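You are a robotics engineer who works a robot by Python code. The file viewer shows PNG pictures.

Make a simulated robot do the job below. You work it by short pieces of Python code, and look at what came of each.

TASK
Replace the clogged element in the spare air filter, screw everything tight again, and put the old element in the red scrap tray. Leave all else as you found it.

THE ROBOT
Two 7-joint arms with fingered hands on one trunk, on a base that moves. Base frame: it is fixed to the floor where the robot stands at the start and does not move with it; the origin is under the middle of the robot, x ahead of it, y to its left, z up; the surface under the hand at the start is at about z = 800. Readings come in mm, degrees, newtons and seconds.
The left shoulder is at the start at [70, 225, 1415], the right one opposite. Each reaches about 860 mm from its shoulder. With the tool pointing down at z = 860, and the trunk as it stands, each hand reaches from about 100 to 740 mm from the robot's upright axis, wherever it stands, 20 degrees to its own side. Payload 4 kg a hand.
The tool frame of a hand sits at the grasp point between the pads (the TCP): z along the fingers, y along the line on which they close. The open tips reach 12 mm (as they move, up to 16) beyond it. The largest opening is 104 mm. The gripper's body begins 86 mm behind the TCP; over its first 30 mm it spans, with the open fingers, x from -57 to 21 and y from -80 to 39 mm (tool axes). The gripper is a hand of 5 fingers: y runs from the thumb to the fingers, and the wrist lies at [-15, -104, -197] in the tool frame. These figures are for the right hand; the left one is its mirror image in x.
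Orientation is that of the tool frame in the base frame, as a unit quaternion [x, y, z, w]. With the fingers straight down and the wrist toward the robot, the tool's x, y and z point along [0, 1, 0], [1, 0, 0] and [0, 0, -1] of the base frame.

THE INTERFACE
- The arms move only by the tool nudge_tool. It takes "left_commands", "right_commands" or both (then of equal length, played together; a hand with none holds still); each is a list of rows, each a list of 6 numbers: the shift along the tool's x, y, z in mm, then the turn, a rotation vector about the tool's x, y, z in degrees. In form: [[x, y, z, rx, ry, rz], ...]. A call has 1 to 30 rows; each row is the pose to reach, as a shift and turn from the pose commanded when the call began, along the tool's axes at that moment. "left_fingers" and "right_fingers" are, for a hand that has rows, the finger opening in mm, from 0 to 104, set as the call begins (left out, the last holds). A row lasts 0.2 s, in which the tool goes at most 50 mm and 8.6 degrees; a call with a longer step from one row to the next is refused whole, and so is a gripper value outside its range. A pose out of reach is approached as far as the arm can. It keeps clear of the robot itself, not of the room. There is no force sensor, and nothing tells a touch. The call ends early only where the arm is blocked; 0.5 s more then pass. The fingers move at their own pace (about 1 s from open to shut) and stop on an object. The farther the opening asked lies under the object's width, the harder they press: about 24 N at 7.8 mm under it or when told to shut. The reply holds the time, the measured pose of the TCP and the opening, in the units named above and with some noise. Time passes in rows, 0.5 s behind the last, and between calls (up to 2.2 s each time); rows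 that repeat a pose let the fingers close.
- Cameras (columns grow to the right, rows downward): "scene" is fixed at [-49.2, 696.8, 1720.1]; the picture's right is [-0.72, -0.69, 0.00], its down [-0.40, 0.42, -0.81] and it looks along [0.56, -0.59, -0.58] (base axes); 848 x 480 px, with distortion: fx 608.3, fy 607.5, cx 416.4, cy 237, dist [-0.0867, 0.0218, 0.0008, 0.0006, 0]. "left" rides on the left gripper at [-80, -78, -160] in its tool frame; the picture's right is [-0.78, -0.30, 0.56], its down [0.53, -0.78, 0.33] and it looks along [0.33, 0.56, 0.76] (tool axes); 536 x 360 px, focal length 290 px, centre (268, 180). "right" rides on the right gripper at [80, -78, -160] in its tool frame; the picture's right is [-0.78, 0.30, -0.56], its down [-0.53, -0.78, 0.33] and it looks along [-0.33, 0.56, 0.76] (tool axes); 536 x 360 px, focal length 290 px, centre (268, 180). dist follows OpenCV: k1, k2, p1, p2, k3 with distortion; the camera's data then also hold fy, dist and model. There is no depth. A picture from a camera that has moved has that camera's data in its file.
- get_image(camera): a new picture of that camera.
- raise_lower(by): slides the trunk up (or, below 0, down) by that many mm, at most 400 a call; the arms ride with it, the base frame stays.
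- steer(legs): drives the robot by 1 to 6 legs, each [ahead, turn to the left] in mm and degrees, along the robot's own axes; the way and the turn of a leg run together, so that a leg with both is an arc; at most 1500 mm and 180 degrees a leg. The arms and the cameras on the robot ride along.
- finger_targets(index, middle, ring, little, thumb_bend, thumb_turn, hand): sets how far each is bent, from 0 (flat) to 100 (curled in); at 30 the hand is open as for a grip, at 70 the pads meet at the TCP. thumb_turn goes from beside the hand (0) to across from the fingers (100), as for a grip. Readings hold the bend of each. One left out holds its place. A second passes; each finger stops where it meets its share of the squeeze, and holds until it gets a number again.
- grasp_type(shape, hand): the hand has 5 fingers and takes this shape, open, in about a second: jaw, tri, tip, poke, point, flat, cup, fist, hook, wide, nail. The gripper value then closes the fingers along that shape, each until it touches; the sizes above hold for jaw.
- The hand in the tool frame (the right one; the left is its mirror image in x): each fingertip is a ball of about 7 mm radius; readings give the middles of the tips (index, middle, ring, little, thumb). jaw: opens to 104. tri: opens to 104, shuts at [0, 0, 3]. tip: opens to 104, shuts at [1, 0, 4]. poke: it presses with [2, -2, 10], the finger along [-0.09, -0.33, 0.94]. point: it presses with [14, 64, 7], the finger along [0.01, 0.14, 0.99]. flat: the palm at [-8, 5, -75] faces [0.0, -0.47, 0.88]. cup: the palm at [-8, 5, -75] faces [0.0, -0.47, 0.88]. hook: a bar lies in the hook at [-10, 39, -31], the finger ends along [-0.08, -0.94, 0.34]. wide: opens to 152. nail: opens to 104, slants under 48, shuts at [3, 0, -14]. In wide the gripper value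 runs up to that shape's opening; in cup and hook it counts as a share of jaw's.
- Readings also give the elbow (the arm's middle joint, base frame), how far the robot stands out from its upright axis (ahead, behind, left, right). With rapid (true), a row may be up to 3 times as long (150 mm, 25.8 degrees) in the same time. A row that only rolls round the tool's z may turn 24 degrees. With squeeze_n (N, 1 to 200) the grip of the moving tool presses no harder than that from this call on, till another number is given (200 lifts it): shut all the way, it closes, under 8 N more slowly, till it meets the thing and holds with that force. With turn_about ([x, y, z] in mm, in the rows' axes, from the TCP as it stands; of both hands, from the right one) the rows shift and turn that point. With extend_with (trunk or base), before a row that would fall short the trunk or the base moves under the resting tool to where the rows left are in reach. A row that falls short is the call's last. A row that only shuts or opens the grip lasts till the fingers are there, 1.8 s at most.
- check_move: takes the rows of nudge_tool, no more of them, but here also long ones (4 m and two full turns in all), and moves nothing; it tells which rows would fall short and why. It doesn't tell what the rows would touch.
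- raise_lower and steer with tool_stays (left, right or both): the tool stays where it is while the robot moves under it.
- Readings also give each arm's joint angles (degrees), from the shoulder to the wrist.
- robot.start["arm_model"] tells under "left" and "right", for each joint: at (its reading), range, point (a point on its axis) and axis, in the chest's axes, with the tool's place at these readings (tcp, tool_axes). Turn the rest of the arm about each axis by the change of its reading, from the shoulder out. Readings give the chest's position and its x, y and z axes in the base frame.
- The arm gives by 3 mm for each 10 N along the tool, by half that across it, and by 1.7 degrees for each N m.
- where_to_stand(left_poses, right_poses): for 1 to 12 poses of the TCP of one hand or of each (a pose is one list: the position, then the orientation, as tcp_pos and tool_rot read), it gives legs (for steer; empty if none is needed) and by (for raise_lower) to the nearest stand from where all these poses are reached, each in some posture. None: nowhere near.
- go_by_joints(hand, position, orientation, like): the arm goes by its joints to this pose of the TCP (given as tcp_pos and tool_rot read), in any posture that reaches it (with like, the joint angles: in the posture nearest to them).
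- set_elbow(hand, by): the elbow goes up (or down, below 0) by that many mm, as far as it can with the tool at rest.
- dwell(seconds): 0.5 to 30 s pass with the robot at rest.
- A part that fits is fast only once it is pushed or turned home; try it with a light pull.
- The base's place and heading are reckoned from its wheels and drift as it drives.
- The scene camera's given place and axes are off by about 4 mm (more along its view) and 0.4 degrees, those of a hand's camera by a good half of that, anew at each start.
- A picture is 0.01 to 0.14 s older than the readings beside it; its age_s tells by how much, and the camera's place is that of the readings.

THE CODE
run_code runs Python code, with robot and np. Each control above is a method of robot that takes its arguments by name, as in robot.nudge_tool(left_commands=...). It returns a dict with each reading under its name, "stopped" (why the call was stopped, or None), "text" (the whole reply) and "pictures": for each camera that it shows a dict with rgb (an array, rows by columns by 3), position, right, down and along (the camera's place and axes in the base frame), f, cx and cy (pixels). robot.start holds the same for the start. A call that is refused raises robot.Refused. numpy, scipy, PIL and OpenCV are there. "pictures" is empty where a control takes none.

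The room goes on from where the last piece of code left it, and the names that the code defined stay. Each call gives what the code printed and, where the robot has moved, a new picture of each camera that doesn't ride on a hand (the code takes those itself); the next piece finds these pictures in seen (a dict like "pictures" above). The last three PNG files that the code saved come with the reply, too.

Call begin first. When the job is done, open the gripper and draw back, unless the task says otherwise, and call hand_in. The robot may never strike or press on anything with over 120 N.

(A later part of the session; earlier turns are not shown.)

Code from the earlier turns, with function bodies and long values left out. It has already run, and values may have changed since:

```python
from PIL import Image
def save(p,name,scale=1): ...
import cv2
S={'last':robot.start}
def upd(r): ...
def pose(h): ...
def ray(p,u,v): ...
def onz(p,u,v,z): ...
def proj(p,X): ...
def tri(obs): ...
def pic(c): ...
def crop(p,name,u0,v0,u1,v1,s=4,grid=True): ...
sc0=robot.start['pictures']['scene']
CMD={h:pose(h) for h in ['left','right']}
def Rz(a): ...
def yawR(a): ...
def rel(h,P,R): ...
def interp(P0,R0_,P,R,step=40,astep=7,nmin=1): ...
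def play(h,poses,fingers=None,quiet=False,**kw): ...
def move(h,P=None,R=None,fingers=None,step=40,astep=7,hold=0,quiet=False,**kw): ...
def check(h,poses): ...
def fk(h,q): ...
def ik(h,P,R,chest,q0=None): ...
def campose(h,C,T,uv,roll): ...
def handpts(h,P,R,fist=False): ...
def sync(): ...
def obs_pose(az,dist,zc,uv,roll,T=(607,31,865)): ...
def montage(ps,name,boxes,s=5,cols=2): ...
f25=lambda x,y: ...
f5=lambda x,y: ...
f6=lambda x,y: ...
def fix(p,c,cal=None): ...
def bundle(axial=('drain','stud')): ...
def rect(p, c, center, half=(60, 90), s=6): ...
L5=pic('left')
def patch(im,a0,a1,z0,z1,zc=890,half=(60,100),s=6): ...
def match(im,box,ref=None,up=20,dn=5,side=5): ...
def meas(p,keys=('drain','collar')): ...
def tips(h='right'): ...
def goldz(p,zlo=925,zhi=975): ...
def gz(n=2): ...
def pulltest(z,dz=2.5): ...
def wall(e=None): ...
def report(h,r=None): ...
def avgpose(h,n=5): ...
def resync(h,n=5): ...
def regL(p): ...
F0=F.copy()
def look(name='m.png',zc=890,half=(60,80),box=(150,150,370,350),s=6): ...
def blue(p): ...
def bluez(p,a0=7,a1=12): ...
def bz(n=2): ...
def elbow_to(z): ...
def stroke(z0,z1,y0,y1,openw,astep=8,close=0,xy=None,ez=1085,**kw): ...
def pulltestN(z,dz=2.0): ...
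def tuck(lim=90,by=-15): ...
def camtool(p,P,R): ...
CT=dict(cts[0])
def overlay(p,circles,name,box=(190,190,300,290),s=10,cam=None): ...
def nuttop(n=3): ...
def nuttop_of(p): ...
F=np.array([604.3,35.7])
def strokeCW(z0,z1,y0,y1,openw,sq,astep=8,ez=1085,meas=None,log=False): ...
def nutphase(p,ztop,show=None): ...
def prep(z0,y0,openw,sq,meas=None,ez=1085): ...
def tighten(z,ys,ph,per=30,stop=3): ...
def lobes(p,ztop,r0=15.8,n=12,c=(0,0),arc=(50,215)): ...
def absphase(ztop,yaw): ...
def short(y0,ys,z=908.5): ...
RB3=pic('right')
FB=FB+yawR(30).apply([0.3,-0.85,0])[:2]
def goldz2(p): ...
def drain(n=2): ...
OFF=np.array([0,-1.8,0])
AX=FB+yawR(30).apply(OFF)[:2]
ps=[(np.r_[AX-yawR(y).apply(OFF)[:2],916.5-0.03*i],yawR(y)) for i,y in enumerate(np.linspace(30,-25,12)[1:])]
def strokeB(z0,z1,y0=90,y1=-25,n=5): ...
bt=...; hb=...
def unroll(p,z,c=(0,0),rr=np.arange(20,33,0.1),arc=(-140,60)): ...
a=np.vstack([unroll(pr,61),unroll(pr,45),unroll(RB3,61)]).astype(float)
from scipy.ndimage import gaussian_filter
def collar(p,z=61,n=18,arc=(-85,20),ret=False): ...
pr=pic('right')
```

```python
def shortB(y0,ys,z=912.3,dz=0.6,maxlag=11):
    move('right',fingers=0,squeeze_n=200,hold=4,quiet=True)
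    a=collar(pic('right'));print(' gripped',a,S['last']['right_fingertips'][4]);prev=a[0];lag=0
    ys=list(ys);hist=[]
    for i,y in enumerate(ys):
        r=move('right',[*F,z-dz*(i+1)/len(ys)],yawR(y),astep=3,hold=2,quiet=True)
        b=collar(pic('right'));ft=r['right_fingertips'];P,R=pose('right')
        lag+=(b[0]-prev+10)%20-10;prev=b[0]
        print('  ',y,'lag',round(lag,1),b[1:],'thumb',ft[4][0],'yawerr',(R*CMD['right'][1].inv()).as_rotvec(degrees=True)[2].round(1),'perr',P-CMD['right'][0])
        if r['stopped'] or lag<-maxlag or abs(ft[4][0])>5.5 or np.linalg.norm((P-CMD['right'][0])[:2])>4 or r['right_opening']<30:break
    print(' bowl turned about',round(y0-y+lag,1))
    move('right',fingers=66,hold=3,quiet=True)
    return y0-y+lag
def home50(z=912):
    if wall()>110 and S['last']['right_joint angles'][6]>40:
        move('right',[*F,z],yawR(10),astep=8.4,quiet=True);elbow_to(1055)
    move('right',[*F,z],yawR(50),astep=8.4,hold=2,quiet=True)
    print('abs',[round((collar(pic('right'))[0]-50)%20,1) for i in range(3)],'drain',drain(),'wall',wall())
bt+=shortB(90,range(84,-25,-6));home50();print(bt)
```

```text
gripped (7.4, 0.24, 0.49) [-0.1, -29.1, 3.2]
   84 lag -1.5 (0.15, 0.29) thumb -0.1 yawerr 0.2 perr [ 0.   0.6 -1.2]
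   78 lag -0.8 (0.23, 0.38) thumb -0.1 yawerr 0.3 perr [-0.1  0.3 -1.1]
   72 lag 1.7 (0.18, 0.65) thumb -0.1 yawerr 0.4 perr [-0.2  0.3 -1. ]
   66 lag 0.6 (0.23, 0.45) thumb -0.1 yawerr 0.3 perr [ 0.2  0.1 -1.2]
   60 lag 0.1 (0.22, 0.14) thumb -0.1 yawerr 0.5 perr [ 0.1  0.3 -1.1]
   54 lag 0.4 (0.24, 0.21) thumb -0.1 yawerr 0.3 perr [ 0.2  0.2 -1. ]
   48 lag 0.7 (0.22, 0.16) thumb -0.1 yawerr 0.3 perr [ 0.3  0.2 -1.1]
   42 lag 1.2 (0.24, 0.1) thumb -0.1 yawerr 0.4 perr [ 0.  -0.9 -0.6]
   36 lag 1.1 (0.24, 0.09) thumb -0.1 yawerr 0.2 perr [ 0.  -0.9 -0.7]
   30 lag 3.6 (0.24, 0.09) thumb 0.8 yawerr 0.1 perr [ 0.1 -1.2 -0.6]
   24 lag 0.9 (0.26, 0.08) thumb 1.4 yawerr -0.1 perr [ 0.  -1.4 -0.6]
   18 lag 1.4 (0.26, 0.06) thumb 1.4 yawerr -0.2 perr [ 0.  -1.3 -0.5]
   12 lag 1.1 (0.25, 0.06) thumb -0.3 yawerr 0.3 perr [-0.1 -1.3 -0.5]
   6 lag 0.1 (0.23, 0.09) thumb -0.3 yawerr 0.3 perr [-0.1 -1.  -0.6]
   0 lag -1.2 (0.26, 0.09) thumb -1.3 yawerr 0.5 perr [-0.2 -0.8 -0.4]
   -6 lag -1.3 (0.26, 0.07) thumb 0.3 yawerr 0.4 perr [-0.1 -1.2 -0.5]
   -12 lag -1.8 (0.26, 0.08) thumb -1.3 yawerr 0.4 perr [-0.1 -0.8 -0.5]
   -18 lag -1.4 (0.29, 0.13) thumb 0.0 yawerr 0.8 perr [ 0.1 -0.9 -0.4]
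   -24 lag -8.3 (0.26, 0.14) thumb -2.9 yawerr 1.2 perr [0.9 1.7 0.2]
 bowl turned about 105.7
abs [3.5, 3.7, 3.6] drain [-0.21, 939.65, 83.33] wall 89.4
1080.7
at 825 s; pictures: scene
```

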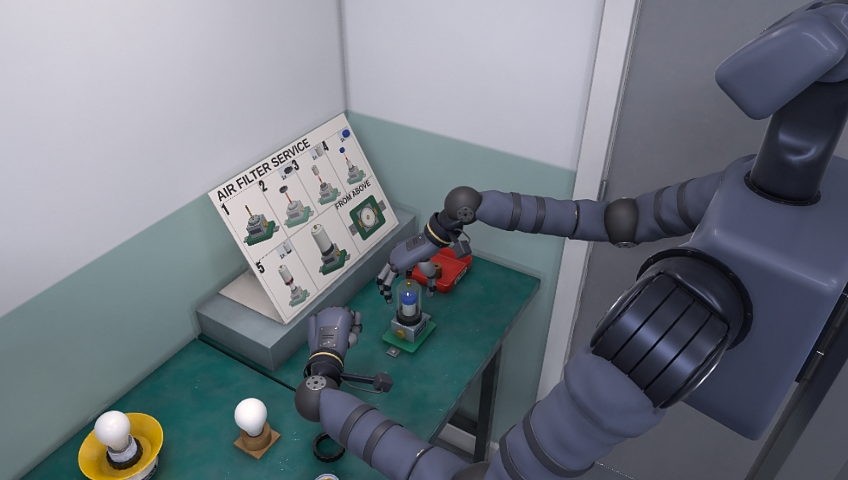

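```python
for k in range(2):
    shortB(50,range(45,14,-5),z=912,dz=0.2,maxlag=13);home50()
```

```text
gripped (-7.2, 0.21, 0.14) [0.0, -28.5, 2.9]
   45 lag -6.0 (0.25, 0.15) thumb -1.4 yawerr 0.3 perr [-0.3  0.   1.3]
   40 lag -11.5 (0.26, 0.11) thumb -4.3 yawerr 0.8 perr [-0.6  0.4  1.6]
   35 lag -15.1 (0.28, 0.09) thumb -5.6 yawerr 1.2 perr [-0.4  0.   1.5]
 bowl turned about -0.1
abs [3.3, 3.1, 3.3] drain [-0.25, 939.81, 83.58] wall 90.6
 gripped (-7.7, 0.23, 0.16) [0.2, -29.6, 2.8]
   45 lag -6.3 (0.27, 0.15) thumb -3.1 yawerr 0.3 perr [-1.2 -0.5  1.3]
   40 lag -10.8 (0.27, 0.11) thumb -3.8 yawerr 0.6 perr [-1.1 -0.6  1.4]
   35 lag -14.8 (0.27, 0.09) thumb -4.8 yawerr 1.5 perr [-1.1 -0.6  1.5]
 bowl turned about 0.2
abs [2.7, 2.7, 2.6] drain [-0.28, 939.78, 83.29] wall 89.3
at 842 s; pictures: scene
```

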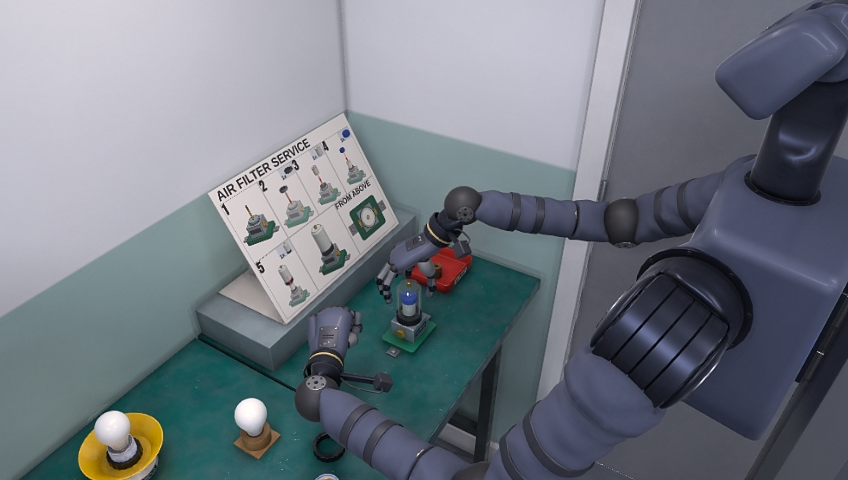

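```python
move('right',[*F,912],yawR(35),hold=1,quiet=True)
move('right',fingers=0,squeeze_n=200,hold=4,quiet=True);a=drain()
move('right',[*F,915],step=1,hold=3);print('pull',a,drain())
move('right',[*F,912],step=1,hold=1,quiet=True)
move('right',fingers=72,hold=4,quiet=True)
move('right',[*F,912],yawR(50),hold=2,quiet=True);print('abs',[round((collar(pic('right'))[0]-50)%20,1) for i in range(2)])
move('right',[*F,912],yawR(30),quiet=True);tuck(100)
move('right',[*F,995],step=12,hold=1);tuck(100)
Lend=regL(pic('left'));print('drain',drain(),'ref',np.round(goldz2(L5),2))
a=rect(L5,'left',[*F0,880],(55,80),6);b=rect(Lend,'left',[*F0,880],(55,80),6)
M=Image.new('RGB',(a.width*2,a.height));M.paste(a,(0,0));M.paste(b,(a.width,0));M.save('m.png')
```

```text
right t 846.4 P [603.6  35.1 913. ] err [-0.7 -0.6 -2. ] rot [ 0.2  0.  -0. ] open 36.8 J [44, 8, -51, 77, 30, -65, 13] wall 100.7 
pull [-0.13, 939.67, 80.85] [-0.15, 939.83, 81.5]
abs [4.0, 4.1]
right t 853.2 P [603.9  36.  997.1] err [-0.4  0.3  2.1] rot [0.3 0.1 0.2] open 72.3 J [50, 7, -49, 84, 29, -77, 21] wall 100.5 
drain [-0.2, 939.71, 86.93] ref [ -0.3 939.7  85.2]
at 853 s; pictures: scene, m.png
```

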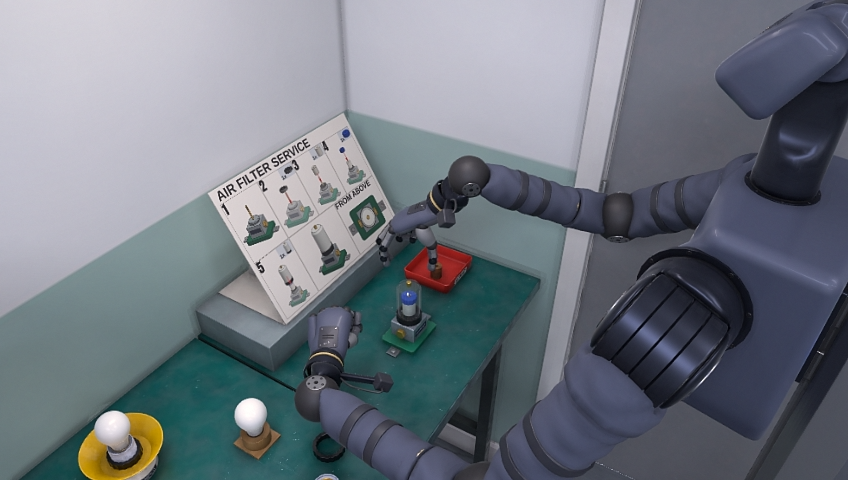

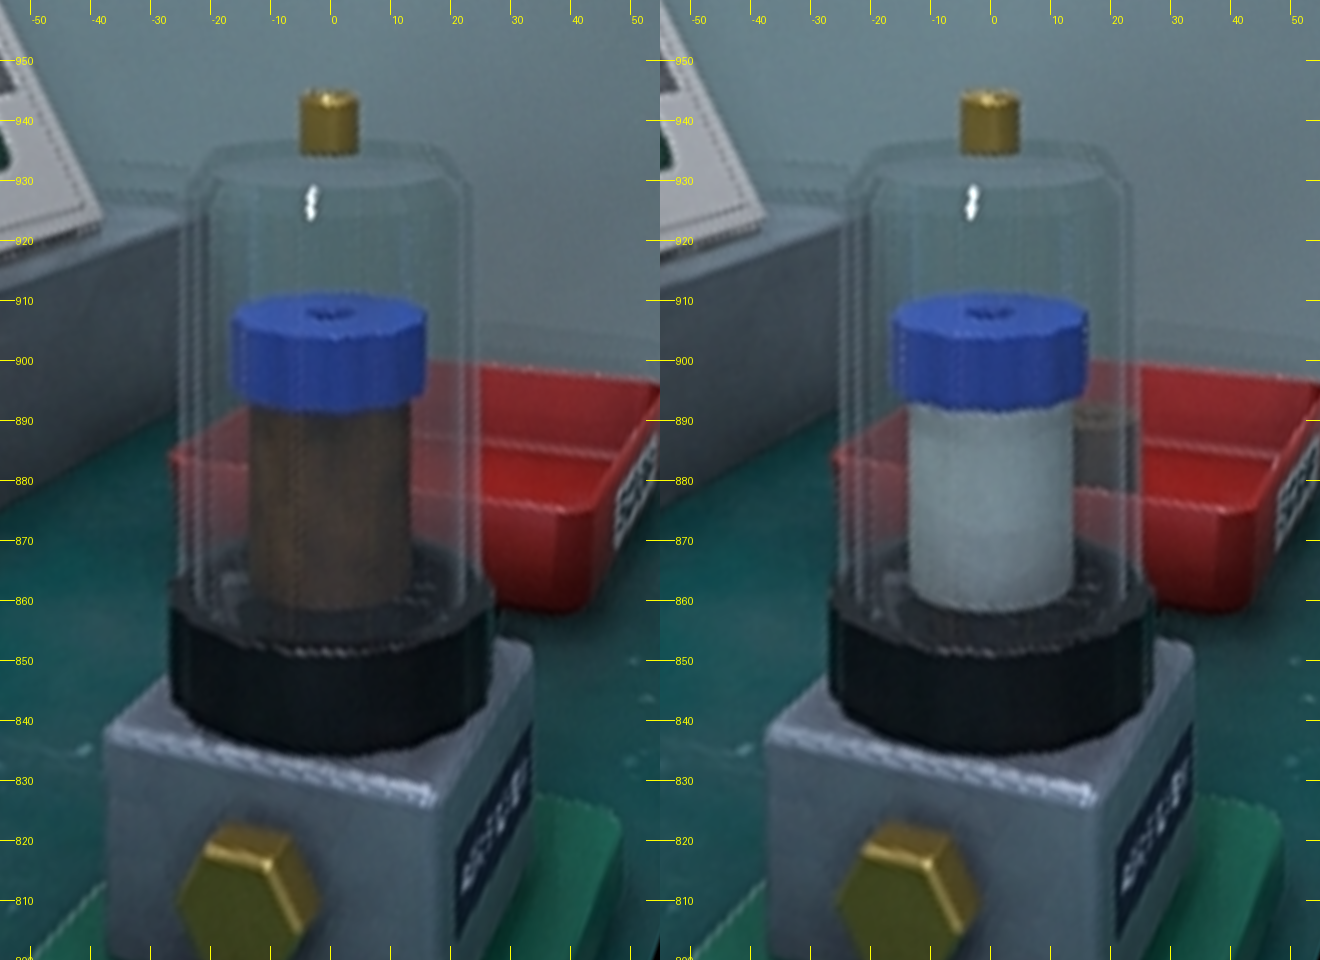

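```python
move('right',[545,15,1010],yawR(20),step=20);tuck(110)
move('right',[470,-10,1020],yawR(15),step=20,fingers=100);tuck(100)
P,R=obs_pose(125,280,1060,(420,160),0)
move('left',P,R,step=20,astep=5)
move('left',[530,290,1070],yawR(-40),step=25,astep=6)
r=upd(robot.grasp_type(shape='jaw',hand='left'))
r=upd(robot.dwell(seconds=2));print(r['left_opening'],r['right_opening'],r['robot x, y, heading'],r['chest position'],wall())
sc9=pic('scene')
montage([sc0,sc9],'m.png',[(60,100,560,480)]*2,s=1.9)
save(pic('right'),'right.png',2)
```

```text
right t 854.5 P [ 544.1   15.5 1010.2] err [-0.9  0.5  0.2] rot [ 0.3 -0.2 -0.4] open 72.3 J [44, 11, -49, 102, 21, -90, 35] wall 83.6 
  tuck [294.2, -253.1, 1052.7] 103.8 
  tuck [278.1, -232.7, 1041.2] 127.2 
right t 857.2 P [ 468.1  -11.2 1021.2] err [-1.9 -1.2  1.2] rot [ 0.3 -0.1  0.1] open 97.3 J [36, 13, -48, 120, 15, -102, 42] wall 77.3 
  tuck [254.2, -266.9, 1023.7] 98.9 
  tuck [242.6, -244.6, 1011.4] 123.2 
left t 859.7 P [599.2 212.7 952.8] err [1.3 0.4 0.1] rot [ 0.3  0.3 -0. ] open 0.0 J [17, 32, -11, 88, 82, -50, -45] wall 123.2 
left t 861.7 P [ 530.   289.5 1071. ] err [ 0.  -0.5  1. ] rot [ 0.4 -0.1 -0.2] open 0.0 J [34, 51, -18, 106, 70, -82, -12] wall 123.2 
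99.3 97.3 [-0.8, -1.5, -0.1] [0.8, 0.7, 1294.1] 123.2
at 865 s; pictures: scene, m.png, right.png
```

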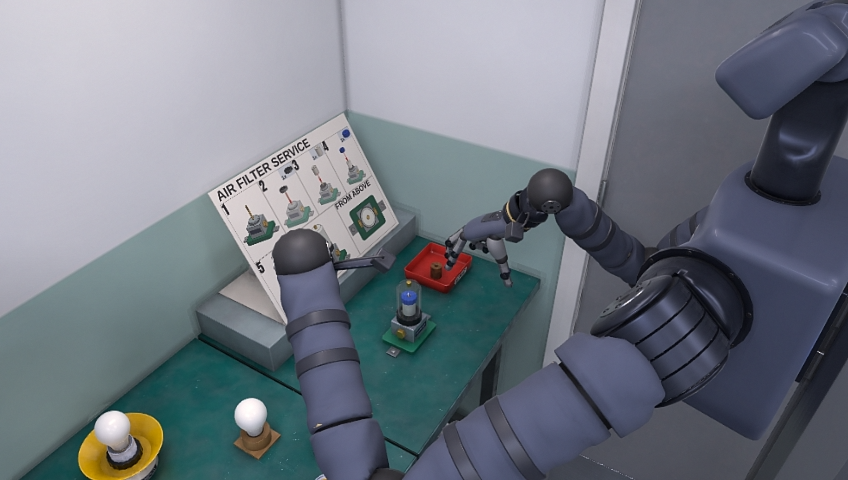

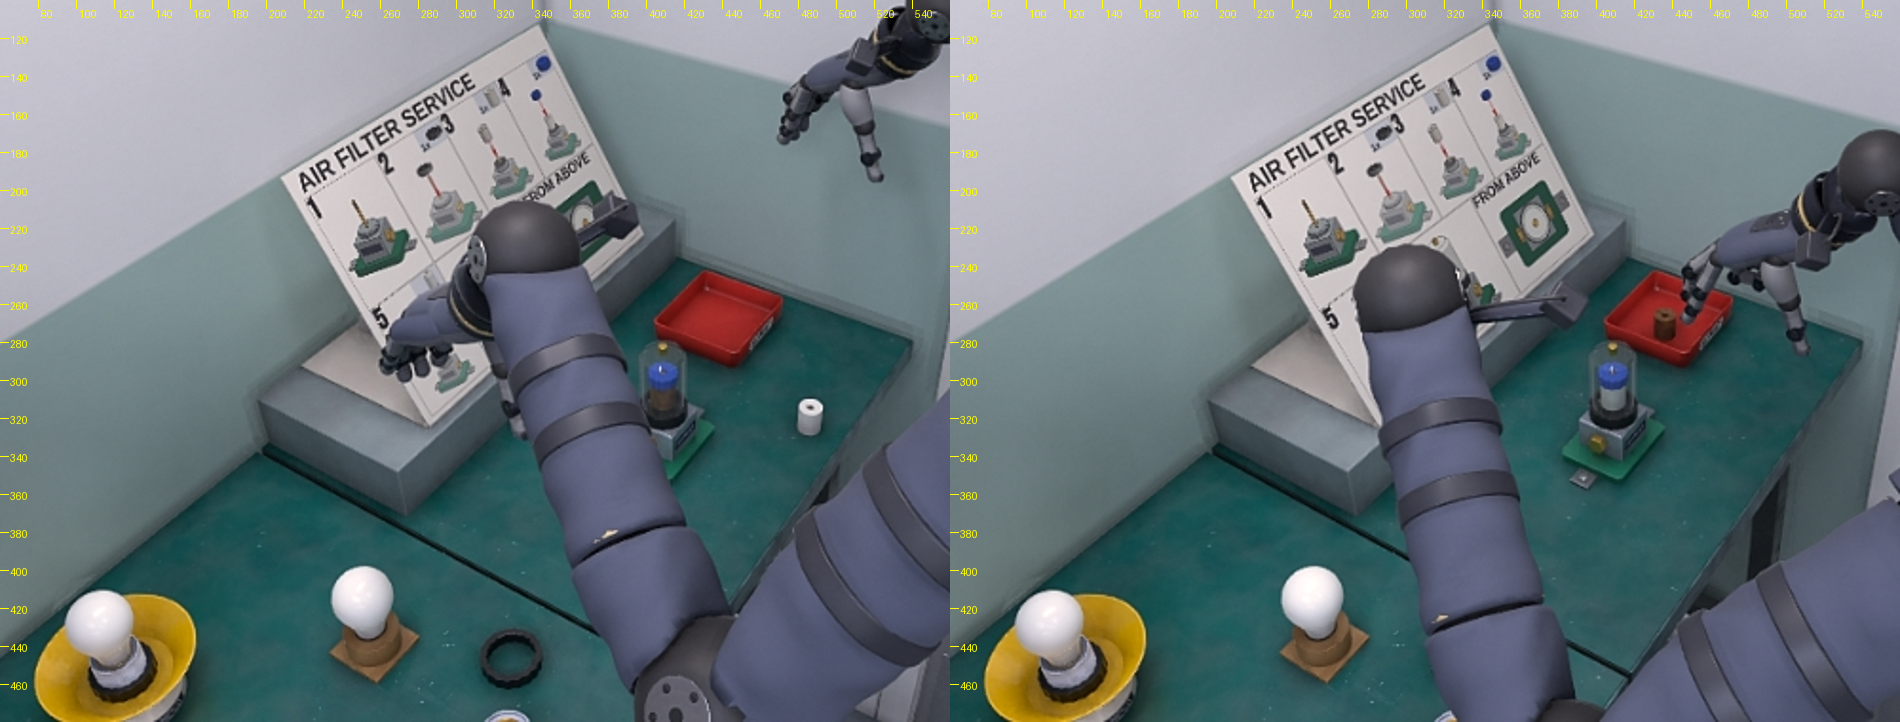

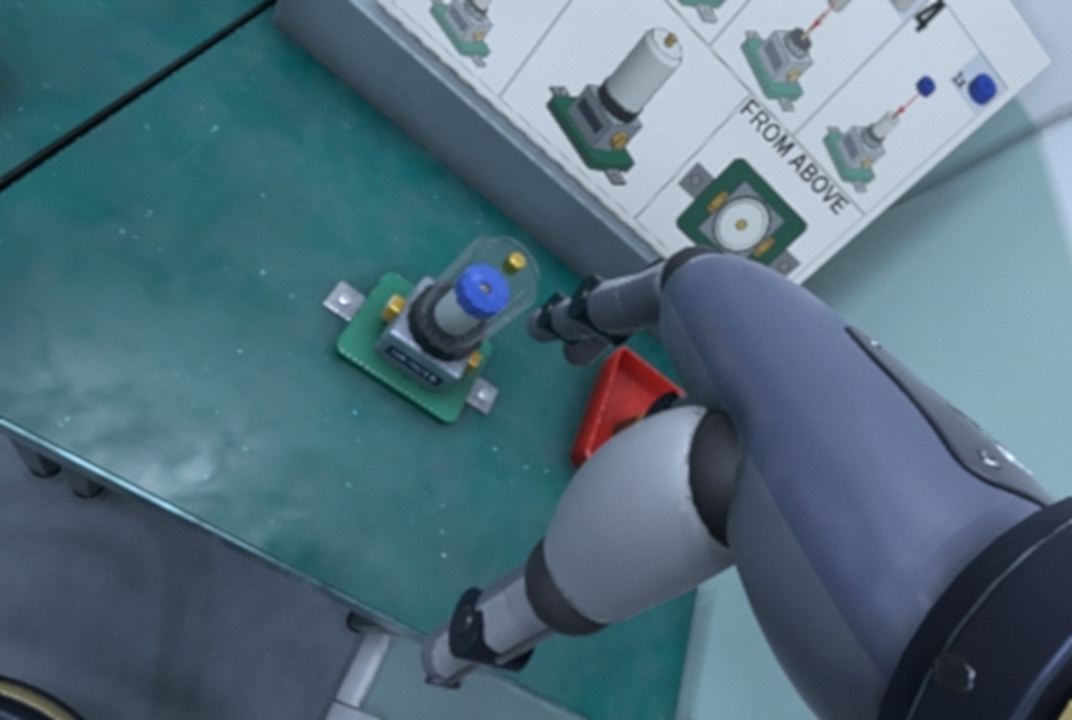

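Request:
hand_in()

```text
Handed in.
```

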